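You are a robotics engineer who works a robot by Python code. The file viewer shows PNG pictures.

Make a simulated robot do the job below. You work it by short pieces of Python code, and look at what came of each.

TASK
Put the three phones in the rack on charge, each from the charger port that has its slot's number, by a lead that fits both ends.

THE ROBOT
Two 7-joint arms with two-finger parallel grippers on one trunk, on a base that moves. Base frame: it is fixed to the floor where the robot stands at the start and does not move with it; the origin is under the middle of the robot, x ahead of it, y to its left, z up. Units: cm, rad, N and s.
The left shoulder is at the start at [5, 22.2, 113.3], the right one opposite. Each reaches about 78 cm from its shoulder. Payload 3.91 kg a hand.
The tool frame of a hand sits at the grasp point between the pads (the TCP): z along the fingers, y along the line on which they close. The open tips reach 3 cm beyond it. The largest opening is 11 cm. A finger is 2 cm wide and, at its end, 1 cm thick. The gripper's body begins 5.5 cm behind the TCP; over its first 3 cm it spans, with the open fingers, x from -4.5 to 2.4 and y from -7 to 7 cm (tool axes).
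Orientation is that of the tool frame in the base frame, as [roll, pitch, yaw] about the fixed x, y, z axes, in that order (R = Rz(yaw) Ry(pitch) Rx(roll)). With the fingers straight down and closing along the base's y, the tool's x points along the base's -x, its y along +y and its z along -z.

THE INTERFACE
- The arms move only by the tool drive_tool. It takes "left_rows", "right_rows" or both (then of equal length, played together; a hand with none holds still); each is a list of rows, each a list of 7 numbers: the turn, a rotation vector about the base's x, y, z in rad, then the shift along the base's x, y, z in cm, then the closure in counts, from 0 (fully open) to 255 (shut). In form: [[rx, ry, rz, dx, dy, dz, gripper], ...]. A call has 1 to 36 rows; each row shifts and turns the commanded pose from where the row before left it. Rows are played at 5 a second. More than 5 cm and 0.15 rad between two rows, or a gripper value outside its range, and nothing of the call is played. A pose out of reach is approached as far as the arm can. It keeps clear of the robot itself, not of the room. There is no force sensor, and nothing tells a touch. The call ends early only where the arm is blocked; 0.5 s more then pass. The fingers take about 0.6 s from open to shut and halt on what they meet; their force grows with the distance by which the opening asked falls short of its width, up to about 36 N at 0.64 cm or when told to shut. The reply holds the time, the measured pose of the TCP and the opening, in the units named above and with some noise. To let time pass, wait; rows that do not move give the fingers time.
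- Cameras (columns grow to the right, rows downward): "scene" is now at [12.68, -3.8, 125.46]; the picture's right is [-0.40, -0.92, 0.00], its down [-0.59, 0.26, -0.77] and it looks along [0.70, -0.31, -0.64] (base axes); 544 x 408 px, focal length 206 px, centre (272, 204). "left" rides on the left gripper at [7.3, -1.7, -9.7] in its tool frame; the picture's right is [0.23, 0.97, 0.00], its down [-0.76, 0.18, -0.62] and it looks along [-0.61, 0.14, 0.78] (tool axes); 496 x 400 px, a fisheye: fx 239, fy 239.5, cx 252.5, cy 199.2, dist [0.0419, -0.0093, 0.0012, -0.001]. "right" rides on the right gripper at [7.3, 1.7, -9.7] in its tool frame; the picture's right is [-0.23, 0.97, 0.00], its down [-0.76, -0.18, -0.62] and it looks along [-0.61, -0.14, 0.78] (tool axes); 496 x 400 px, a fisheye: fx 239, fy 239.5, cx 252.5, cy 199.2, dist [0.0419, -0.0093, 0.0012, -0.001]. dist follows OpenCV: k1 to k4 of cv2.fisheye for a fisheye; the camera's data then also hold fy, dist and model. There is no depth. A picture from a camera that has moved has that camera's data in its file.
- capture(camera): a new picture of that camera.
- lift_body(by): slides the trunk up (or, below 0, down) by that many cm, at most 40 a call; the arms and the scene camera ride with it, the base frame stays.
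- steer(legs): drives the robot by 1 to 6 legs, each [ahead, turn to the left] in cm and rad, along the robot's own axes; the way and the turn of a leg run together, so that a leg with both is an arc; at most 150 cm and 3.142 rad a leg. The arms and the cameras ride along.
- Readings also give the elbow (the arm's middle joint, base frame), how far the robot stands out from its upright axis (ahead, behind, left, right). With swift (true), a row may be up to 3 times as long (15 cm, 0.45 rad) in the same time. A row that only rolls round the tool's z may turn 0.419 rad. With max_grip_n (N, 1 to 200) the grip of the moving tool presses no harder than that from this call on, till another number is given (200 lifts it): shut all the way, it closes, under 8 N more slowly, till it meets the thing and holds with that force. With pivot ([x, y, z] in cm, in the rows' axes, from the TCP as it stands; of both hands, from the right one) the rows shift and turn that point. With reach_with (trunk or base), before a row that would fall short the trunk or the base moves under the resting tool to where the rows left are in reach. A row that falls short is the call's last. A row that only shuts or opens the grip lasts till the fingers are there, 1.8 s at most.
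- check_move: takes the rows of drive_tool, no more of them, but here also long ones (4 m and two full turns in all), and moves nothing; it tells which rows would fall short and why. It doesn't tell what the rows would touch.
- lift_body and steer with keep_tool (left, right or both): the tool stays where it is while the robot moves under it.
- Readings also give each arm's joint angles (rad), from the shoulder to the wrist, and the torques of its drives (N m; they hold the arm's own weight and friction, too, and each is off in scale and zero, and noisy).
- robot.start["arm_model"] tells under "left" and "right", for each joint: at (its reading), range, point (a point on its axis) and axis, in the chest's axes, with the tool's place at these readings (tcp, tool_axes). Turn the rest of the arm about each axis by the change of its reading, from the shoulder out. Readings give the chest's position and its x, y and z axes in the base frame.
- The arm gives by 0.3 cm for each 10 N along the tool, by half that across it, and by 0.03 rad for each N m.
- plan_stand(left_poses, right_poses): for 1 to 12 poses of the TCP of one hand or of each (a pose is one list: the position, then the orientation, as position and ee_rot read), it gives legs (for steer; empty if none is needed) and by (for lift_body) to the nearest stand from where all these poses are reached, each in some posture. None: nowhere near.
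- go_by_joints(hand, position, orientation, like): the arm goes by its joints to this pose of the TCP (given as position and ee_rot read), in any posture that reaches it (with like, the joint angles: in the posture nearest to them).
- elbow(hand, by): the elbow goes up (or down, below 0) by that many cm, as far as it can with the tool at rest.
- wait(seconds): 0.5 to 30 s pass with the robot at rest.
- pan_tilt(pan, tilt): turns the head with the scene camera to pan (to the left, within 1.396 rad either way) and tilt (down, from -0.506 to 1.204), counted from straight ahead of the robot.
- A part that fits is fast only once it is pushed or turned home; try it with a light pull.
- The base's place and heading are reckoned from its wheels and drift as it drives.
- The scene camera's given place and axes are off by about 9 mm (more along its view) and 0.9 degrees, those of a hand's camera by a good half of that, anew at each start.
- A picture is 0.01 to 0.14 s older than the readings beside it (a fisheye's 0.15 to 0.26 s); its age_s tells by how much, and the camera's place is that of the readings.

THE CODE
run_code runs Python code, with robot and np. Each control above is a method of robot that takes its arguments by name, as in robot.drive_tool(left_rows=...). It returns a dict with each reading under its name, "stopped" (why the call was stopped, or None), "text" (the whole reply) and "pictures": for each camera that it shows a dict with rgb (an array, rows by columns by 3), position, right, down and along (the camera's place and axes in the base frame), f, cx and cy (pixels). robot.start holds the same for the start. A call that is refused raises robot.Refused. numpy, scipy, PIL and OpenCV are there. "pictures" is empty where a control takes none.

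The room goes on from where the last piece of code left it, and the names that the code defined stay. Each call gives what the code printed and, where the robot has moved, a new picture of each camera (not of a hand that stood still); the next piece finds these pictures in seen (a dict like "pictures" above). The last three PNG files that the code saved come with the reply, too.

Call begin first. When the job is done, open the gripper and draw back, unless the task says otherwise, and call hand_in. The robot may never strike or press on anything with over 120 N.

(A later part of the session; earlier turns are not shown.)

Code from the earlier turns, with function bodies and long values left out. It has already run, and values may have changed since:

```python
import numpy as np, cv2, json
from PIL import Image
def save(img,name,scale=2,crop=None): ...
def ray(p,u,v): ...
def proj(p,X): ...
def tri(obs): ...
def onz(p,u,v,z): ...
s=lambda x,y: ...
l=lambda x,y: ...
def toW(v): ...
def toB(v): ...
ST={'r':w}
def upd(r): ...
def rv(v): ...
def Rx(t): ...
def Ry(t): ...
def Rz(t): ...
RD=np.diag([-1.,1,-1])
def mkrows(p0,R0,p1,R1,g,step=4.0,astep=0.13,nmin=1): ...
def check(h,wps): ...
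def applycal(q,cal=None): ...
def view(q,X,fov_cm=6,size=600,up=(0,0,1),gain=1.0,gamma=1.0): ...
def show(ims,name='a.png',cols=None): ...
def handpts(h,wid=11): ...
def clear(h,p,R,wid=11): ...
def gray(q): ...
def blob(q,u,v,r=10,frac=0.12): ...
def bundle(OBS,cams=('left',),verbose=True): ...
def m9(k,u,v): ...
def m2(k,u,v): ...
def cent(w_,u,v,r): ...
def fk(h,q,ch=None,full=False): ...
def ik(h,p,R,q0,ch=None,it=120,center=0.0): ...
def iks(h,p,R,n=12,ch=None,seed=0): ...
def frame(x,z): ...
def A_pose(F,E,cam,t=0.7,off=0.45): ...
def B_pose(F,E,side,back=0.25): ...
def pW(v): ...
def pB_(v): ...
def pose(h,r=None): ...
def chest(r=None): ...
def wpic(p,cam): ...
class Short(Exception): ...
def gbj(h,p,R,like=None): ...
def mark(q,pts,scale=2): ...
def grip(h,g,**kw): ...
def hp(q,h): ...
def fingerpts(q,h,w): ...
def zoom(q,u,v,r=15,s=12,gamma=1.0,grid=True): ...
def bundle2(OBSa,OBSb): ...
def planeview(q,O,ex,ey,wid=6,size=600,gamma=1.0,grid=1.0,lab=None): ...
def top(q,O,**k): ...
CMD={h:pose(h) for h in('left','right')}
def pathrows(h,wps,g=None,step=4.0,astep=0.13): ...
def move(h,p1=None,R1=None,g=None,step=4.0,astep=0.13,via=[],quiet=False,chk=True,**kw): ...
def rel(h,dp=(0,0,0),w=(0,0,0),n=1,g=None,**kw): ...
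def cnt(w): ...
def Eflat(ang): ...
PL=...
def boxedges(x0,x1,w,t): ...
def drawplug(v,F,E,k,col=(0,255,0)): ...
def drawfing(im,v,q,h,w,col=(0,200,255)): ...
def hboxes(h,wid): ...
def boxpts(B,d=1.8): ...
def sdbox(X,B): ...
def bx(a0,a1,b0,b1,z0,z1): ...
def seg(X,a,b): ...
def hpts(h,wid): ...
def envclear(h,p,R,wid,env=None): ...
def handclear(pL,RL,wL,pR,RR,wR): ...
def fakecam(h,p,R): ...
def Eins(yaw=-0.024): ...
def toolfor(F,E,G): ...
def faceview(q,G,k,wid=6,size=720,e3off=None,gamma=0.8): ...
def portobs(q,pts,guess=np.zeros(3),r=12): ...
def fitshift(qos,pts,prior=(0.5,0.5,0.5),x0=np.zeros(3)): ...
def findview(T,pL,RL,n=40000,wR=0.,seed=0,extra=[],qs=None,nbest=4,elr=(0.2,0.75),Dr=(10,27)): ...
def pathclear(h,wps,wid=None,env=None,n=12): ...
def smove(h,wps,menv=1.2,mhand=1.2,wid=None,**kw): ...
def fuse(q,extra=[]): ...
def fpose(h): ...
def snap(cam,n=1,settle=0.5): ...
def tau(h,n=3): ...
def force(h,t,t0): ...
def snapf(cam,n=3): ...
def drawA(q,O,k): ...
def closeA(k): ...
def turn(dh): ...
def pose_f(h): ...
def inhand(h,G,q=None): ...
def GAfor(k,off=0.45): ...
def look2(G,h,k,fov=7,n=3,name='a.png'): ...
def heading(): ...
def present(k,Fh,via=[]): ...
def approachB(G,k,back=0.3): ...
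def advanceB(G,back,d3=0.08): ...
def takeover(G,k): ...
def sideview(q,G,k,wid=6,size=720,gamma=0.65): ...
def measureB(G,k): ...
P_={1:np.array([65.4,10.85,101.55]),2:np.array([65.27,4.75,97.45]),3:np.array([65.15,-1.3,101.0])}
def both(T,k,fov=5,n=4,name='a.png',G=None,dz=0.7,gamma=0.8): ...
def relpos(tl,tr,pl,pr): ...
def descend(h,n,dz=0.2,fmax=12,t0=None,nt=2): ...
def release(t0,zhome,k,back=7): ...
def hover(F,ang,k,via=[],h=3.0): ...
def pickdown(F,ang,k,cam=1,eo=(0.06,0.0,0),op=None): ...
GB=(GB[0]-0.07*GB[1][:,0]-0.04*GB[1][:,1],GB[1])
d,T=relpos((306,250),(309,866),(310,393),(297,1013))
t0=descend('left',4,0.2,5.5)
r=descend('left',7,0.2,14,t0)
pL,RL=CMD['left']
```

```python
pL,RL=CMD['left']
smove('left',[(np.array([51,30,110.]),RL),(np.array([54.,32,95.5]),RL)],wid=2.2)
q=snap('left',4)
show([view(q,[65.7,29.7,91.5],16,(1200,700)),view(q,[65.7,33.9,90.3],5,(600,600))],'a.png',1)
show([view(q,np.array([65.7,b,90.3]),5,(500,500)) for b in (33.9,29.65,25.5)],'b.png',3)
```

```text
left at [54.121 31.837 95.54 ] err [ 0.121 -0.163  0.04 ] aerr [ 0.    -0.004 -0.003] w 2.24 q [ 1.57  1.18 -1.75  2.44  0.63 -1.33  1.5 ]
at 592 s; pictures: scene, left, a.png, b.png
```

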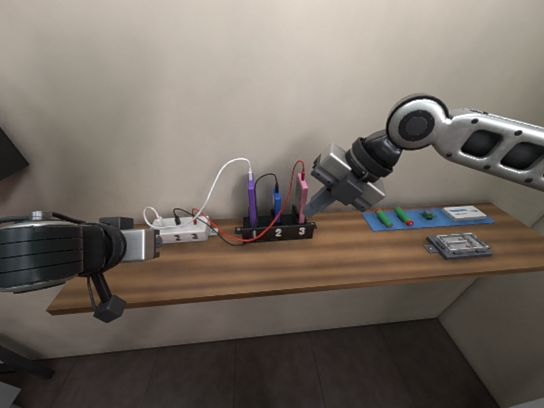

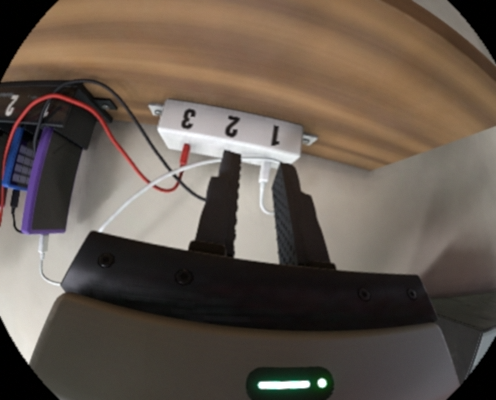

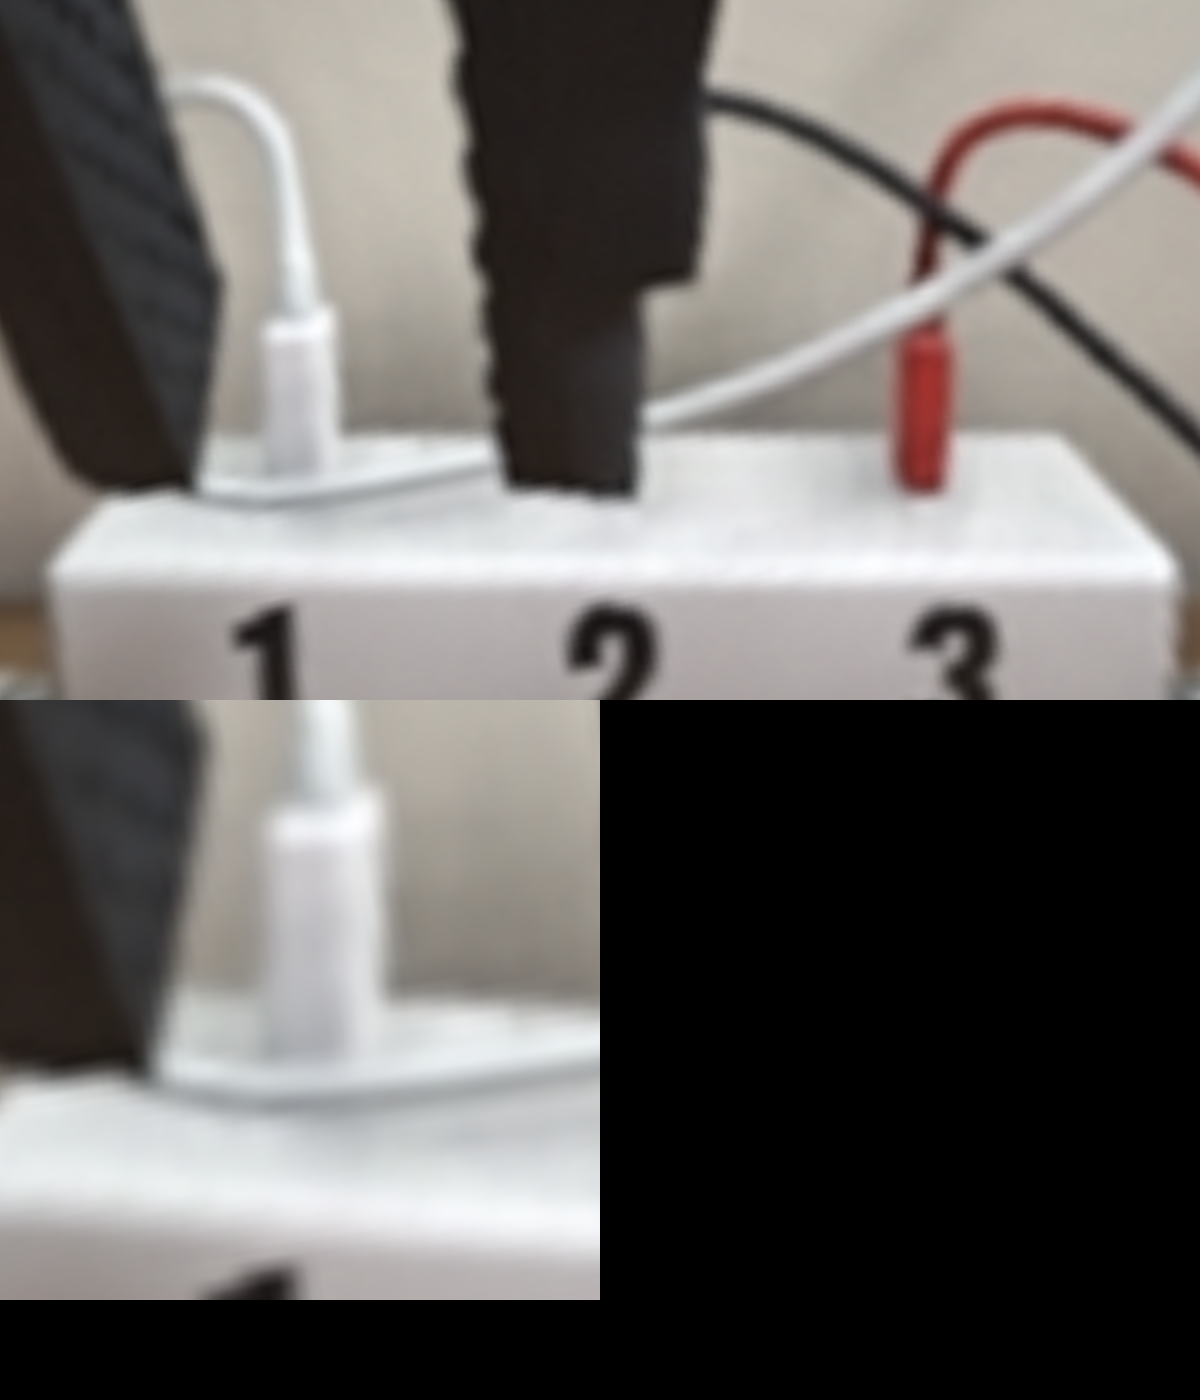

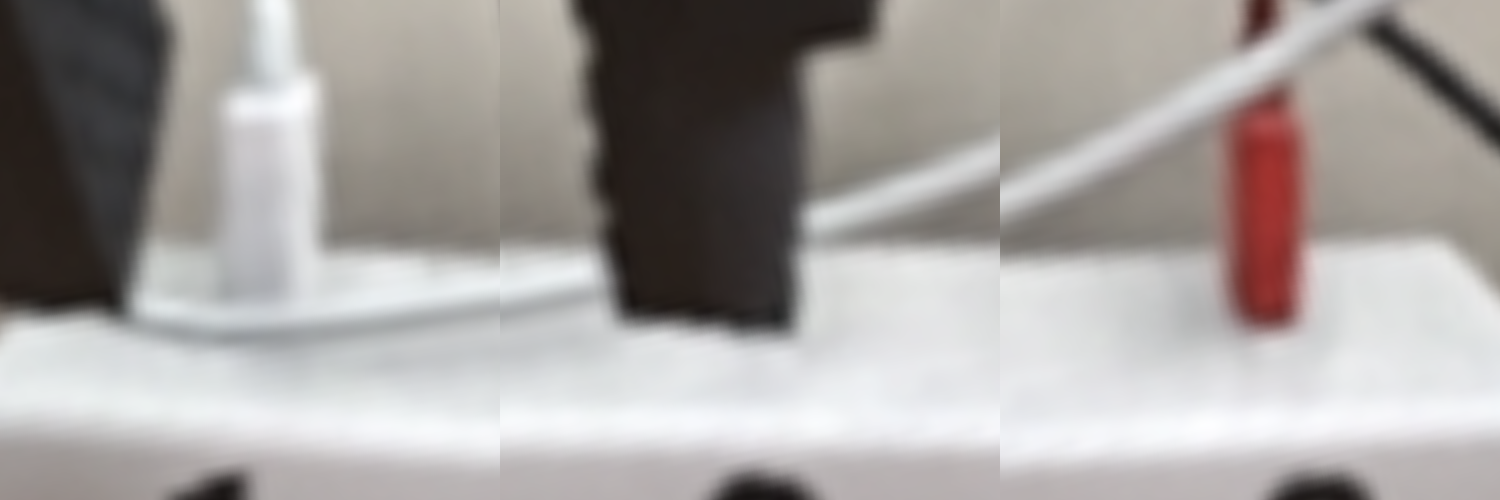

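```python
grip('left',0)
pL,RL=CMD['left']
R2=Ry(-0.45)@RD
print(R2[:,2],R2[:,0])
smove('left',[(np.array([55.5,32,97.]),R2)],wid=11)
q=snap('left',4)
print(q['position'])
show([view(q,[65.7,29.7,91.5],16,(1200,700))],'a.png',1)
show([view(q,np.array([65.7,b,90.5]),5,(500,500)) for b in (33.9,29.65,25.5)],'b.png',3)
print(PL)
```

```text
[ 0.435  0.    -0.9  ] [-0.9    0.    -0.435]
left at [55.417 31.813 97.02 ] err [-0.083 -0.187  0.02 ] aerr [-0.002  0.003 -0.004] w 11.01 q [ 1.63  1.09 -1.63  2.2   1.17 -1.4   1.24]
[ 44.539  30.034 102.329]
{'A': {'L': 2.2, 'w': 1.55, 't': 0.8, 'tl': 1.0, 'tw': 1.2, 'tt': 0.45}, 'C': {'L': 2.05, 'w': 1.17, 't': 0.65, 'tl': 0.7, 'tw': 0.83, 'tt': 0.25}, 'B': {'L': 2.0, 'w': 0.85, 't': 0.85, 'tl': 1.35, 'tw': 0.3, 'tt': 0.3}, 'W': {'L': 2.2, 'w': 1.25, 't': 0.68, 'tl': 0.7, 'tw': 0.83, 'tt': 0.25}}
at 596 s; pictures: scene, left, a.png, b.png
```

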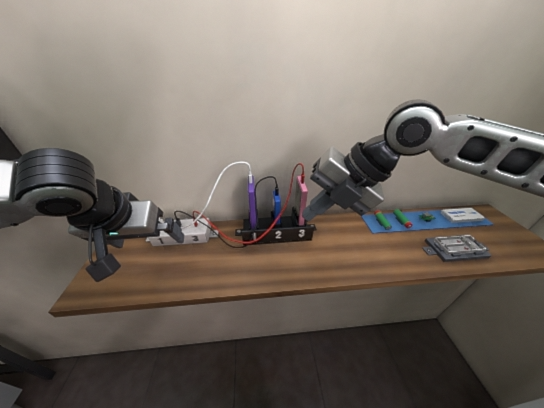

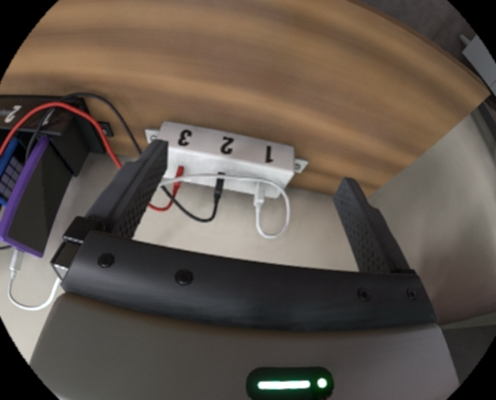

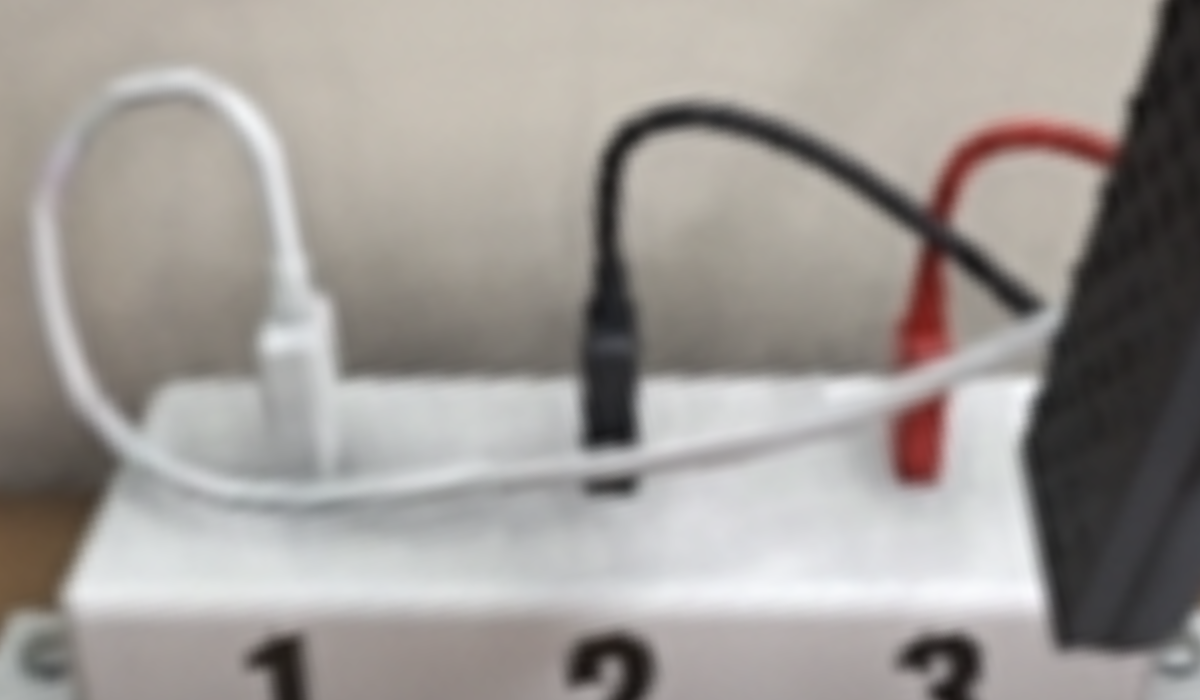

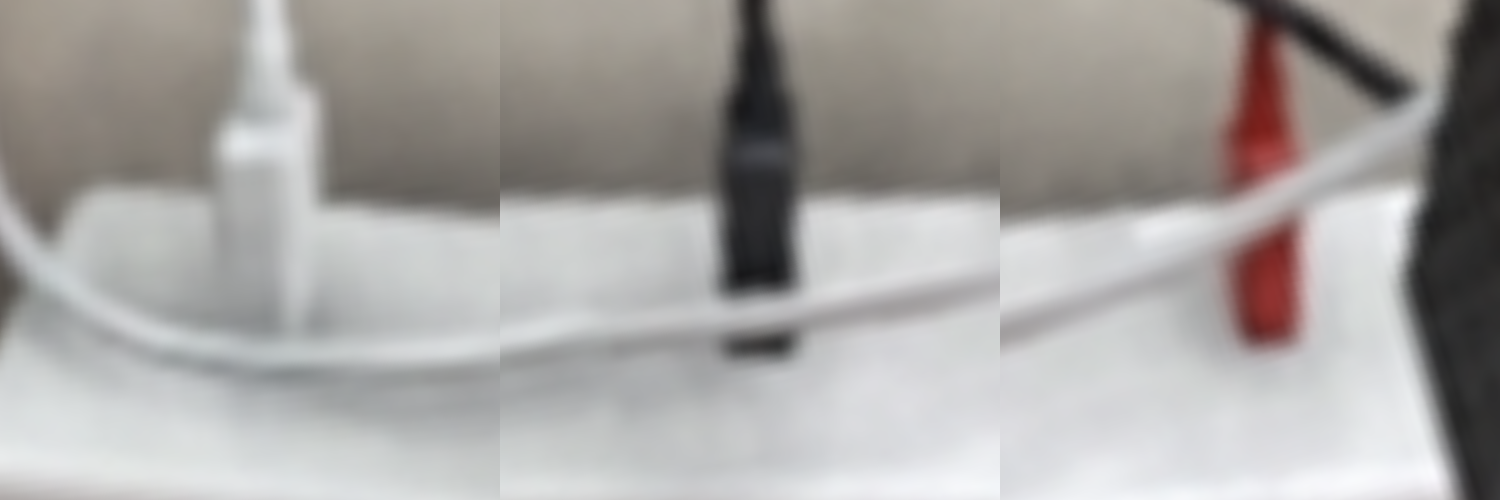

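```python
R3=Rz(-0.8)@Ry(-0.6)@RD
smove('left',[(np.array([54,38,98.]),R2),(np.array([57.5,43,94.5]),R3)],wid=11)
q=snap('left',4)
print(q['position'])
qr=snap('right',4)
show([view(q,[65.7,31.7,91.0],10,(700,600)),view(q,[65.5,6,98],22,(700,600))],'a.png',2)
show([view(qr,np.array(P_[i])+[0,0,0.8],5,(500,500)) for i in (1,2,3)],'b.png',3)
show([qr],'c.png')
```

```text
left at [57.614 42.814 94.44 ] err [ 0.114 -0.186 -0.06 ] aerr [-0.    -0.006  0.   ] w 11.01 q [ 1.49  1.48 -1.61  1.91  1.73 -0.89 -0.36]
[48.172 49.772 98.135]
at 599 s; pictures: scene, left, a.png, b.png, c.png
```

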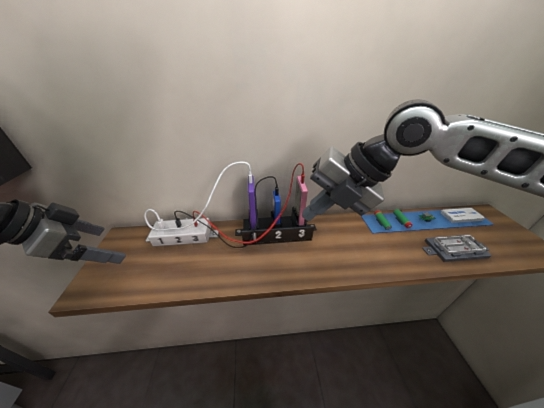

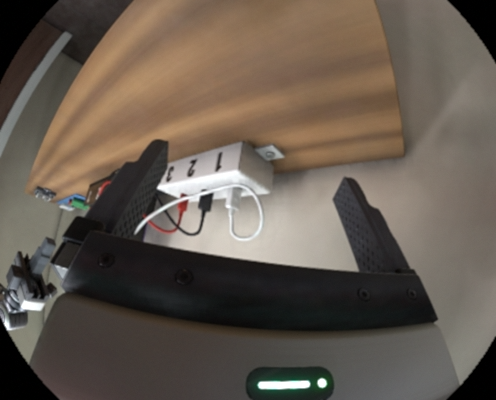

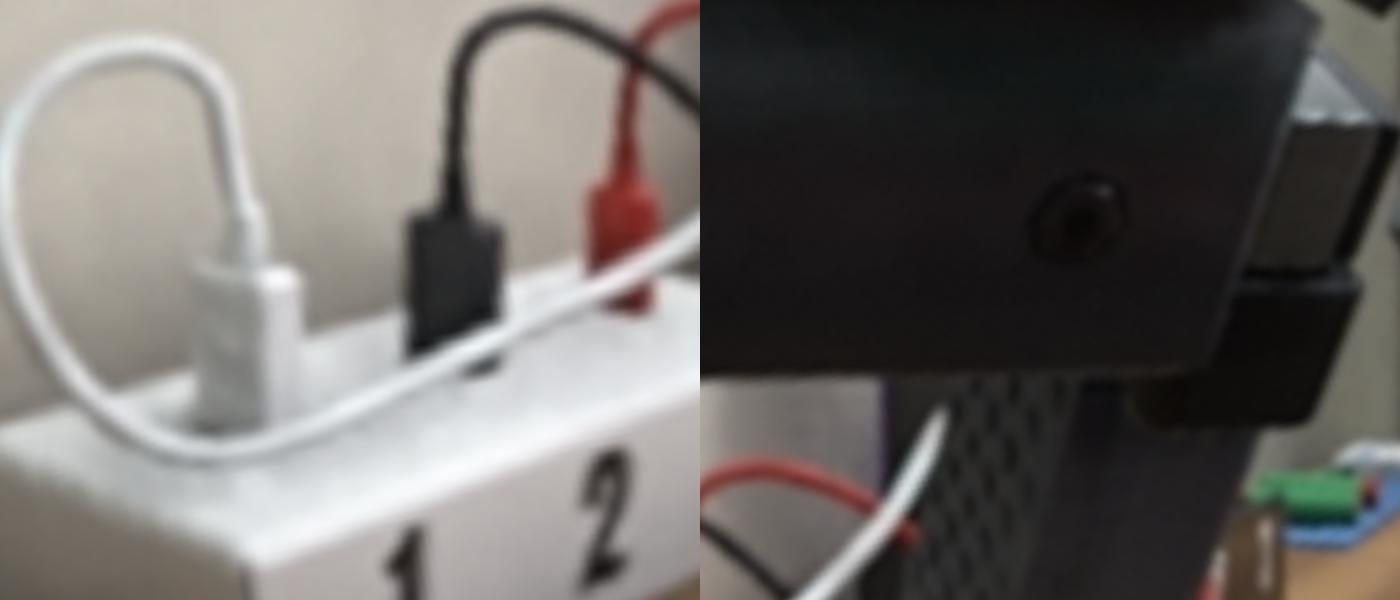

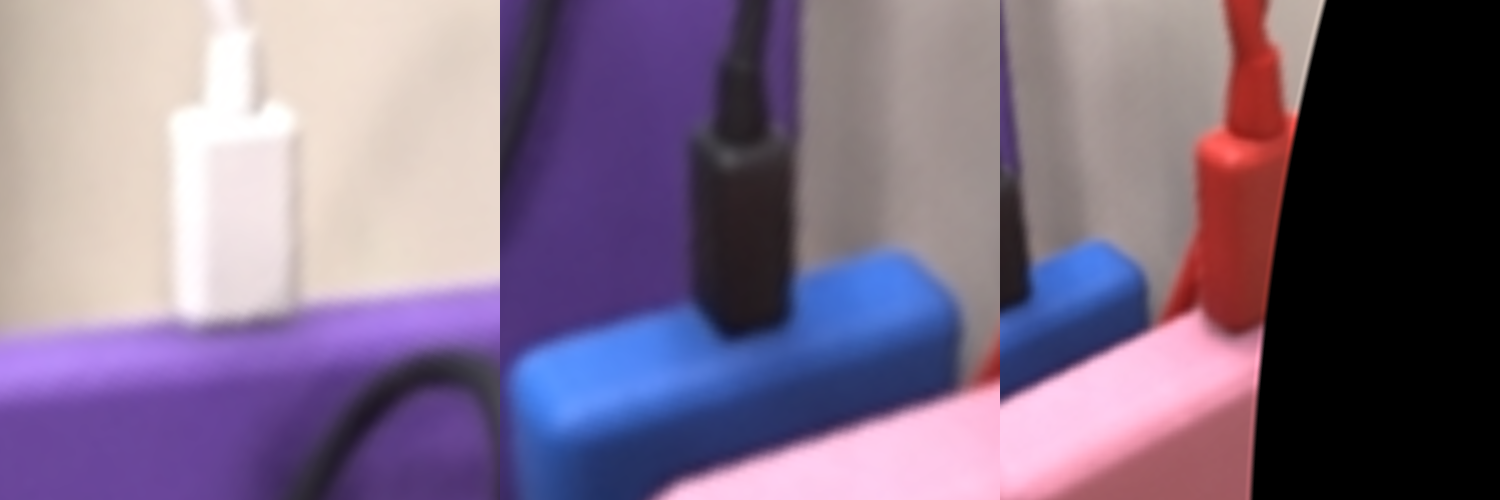

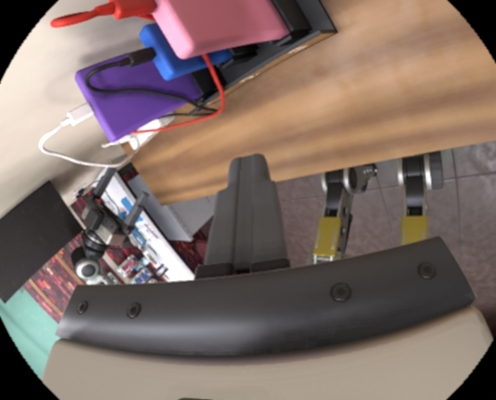

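```python
pR,RR=CMD['right']
smove('right',[(pR+np.array([-3,-3,3.]),RR),(np.array([45,-17,109.]),RR)],wid=0.)
grip('right',0)
smove('left',[(np.array([52,45,100.]),R3),(np.array([44,42,108.]),Ry(-0.5)@RD)],wid=11)
upd(robot.wait(seconds=3))
qs=snap('scene',4)
show([view(qs,[65,17,95],52,(1300,700))],'a.png')
Image.fromarray(np.hstack([robot.start['pictures']['scene']['rgb'],qs['rgb']])).resize((1632,612),Image.BICUBIC).save('b.png')
print(ST['r']['text'])
```

```text
right at [ 44.807 -16.91  109.16 ] err [-0.193  0.09   0.16 ] aerr [ 0.003 -0.001 -0.005] w 0.0 q [ 1.58  1.4  -1.17  2.05  2.05 -1.42 -2.15]
left at [ 44.174  41.839 108.04 ] err [ 0.174 -0.161  0.04 ] aerr [ 0.001 -0.001  0.   ] w 11.01 q [ 1.74  1.63 -1.18  2.49  1.61 -1.63  0.94]
time_s: 608.0
left_position: [52.98, 30.22, 108.04]
left_ee_rot: [3.14, 0.501, 2.894]
left_gripper_width: 11.01
left_joint angles: [1.745, 1.632, -1.175, 2.489, 1.609, -1.632, 0.941]
left_joint torques: [3.54, -2.01, 5.56, -1.97, -0.27, 0.19, 0.15]
left_elbow: [34.53, 57.76, 114.54]
right_position: [39.27, -26.96, 109.14]
right_ee_rot: [-2.565, -0.048, -0.626]
right_gripper_width: 10.97
right_joint angles: [1.609, 1.401, -1.197, 2.047, 2.056, -1.424, -2.155]
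right_joint torques: [7.02, 0.32, 5.85, -0.85, 0.22, 0.47, 0.06]
right_elbow: [6.33, -42.03, 114.66]
trunk travel left (down, up): [-38.0, 10.2]
robot x, y, heading: [12.44, 10.06, -0.343]
stands out: [44.6, 29.3, 58.4, 57.7]
chest position: [12.59, 10.18, 113.46]
chest axes: [[0.9425, -0.3341, 0.0], [0.3341, 0.9425, 0.0], [0.0, 0.0, 1.0]]
head pan, tilt: [0.0, 0.649]
at 608 s; pictures: scene, right, left, a.png, b.png
```

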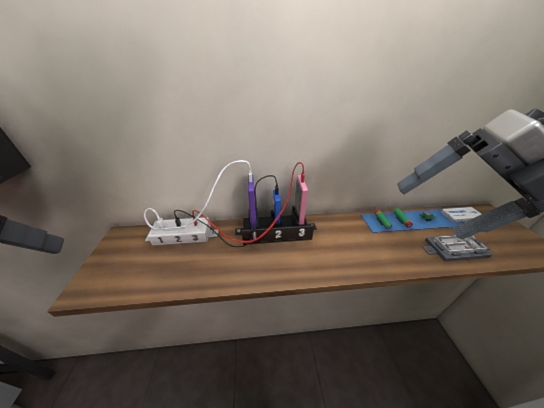

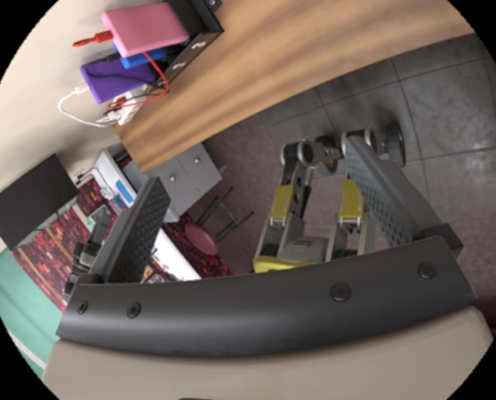

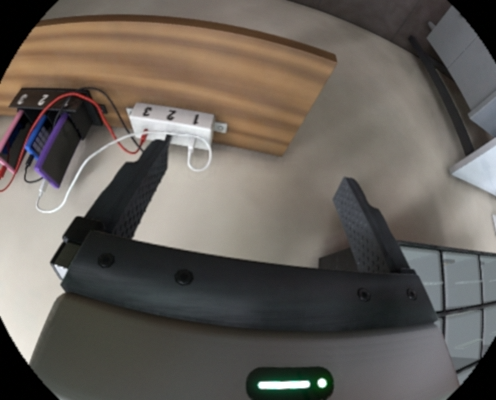

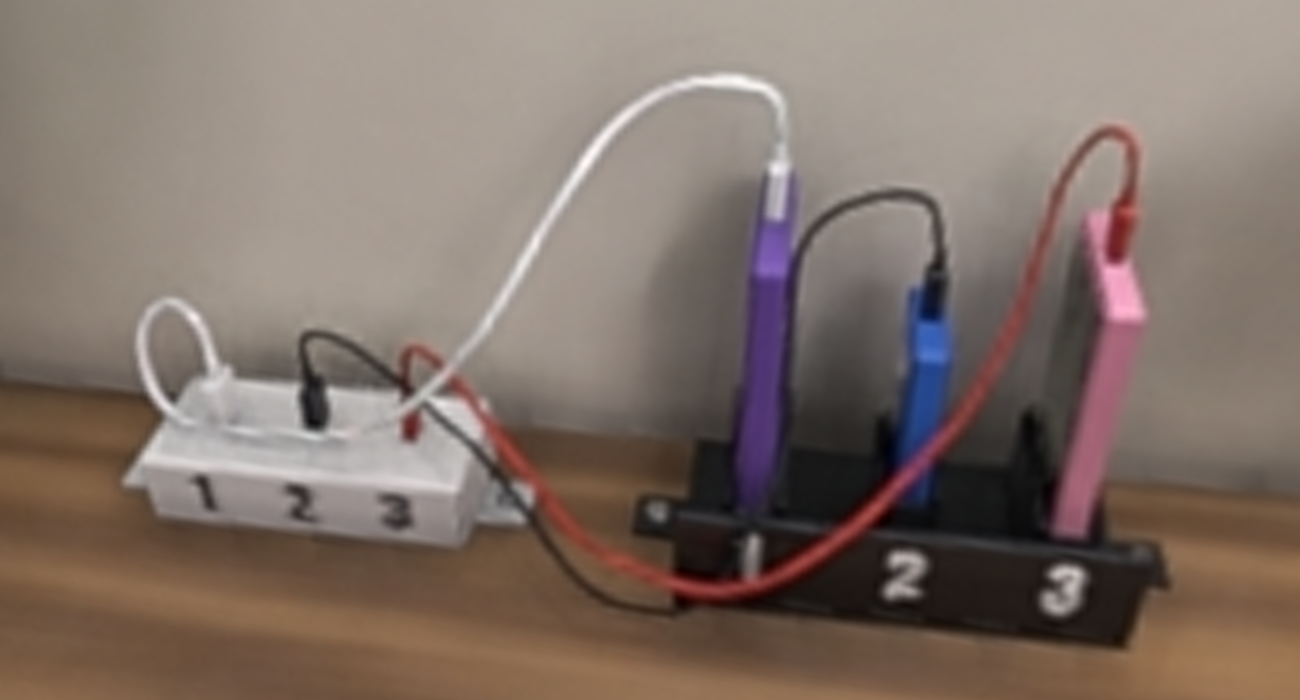

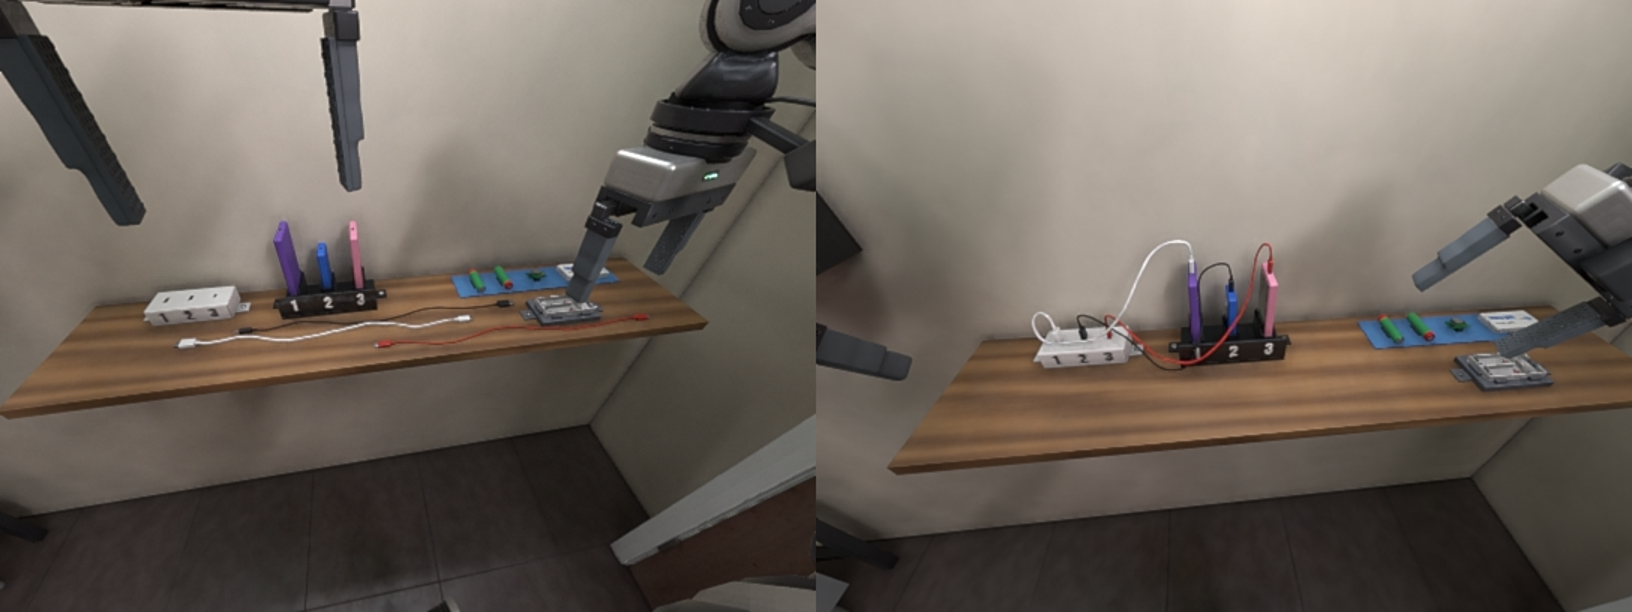

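Request:
hand_in()

```text
Handed in.
```

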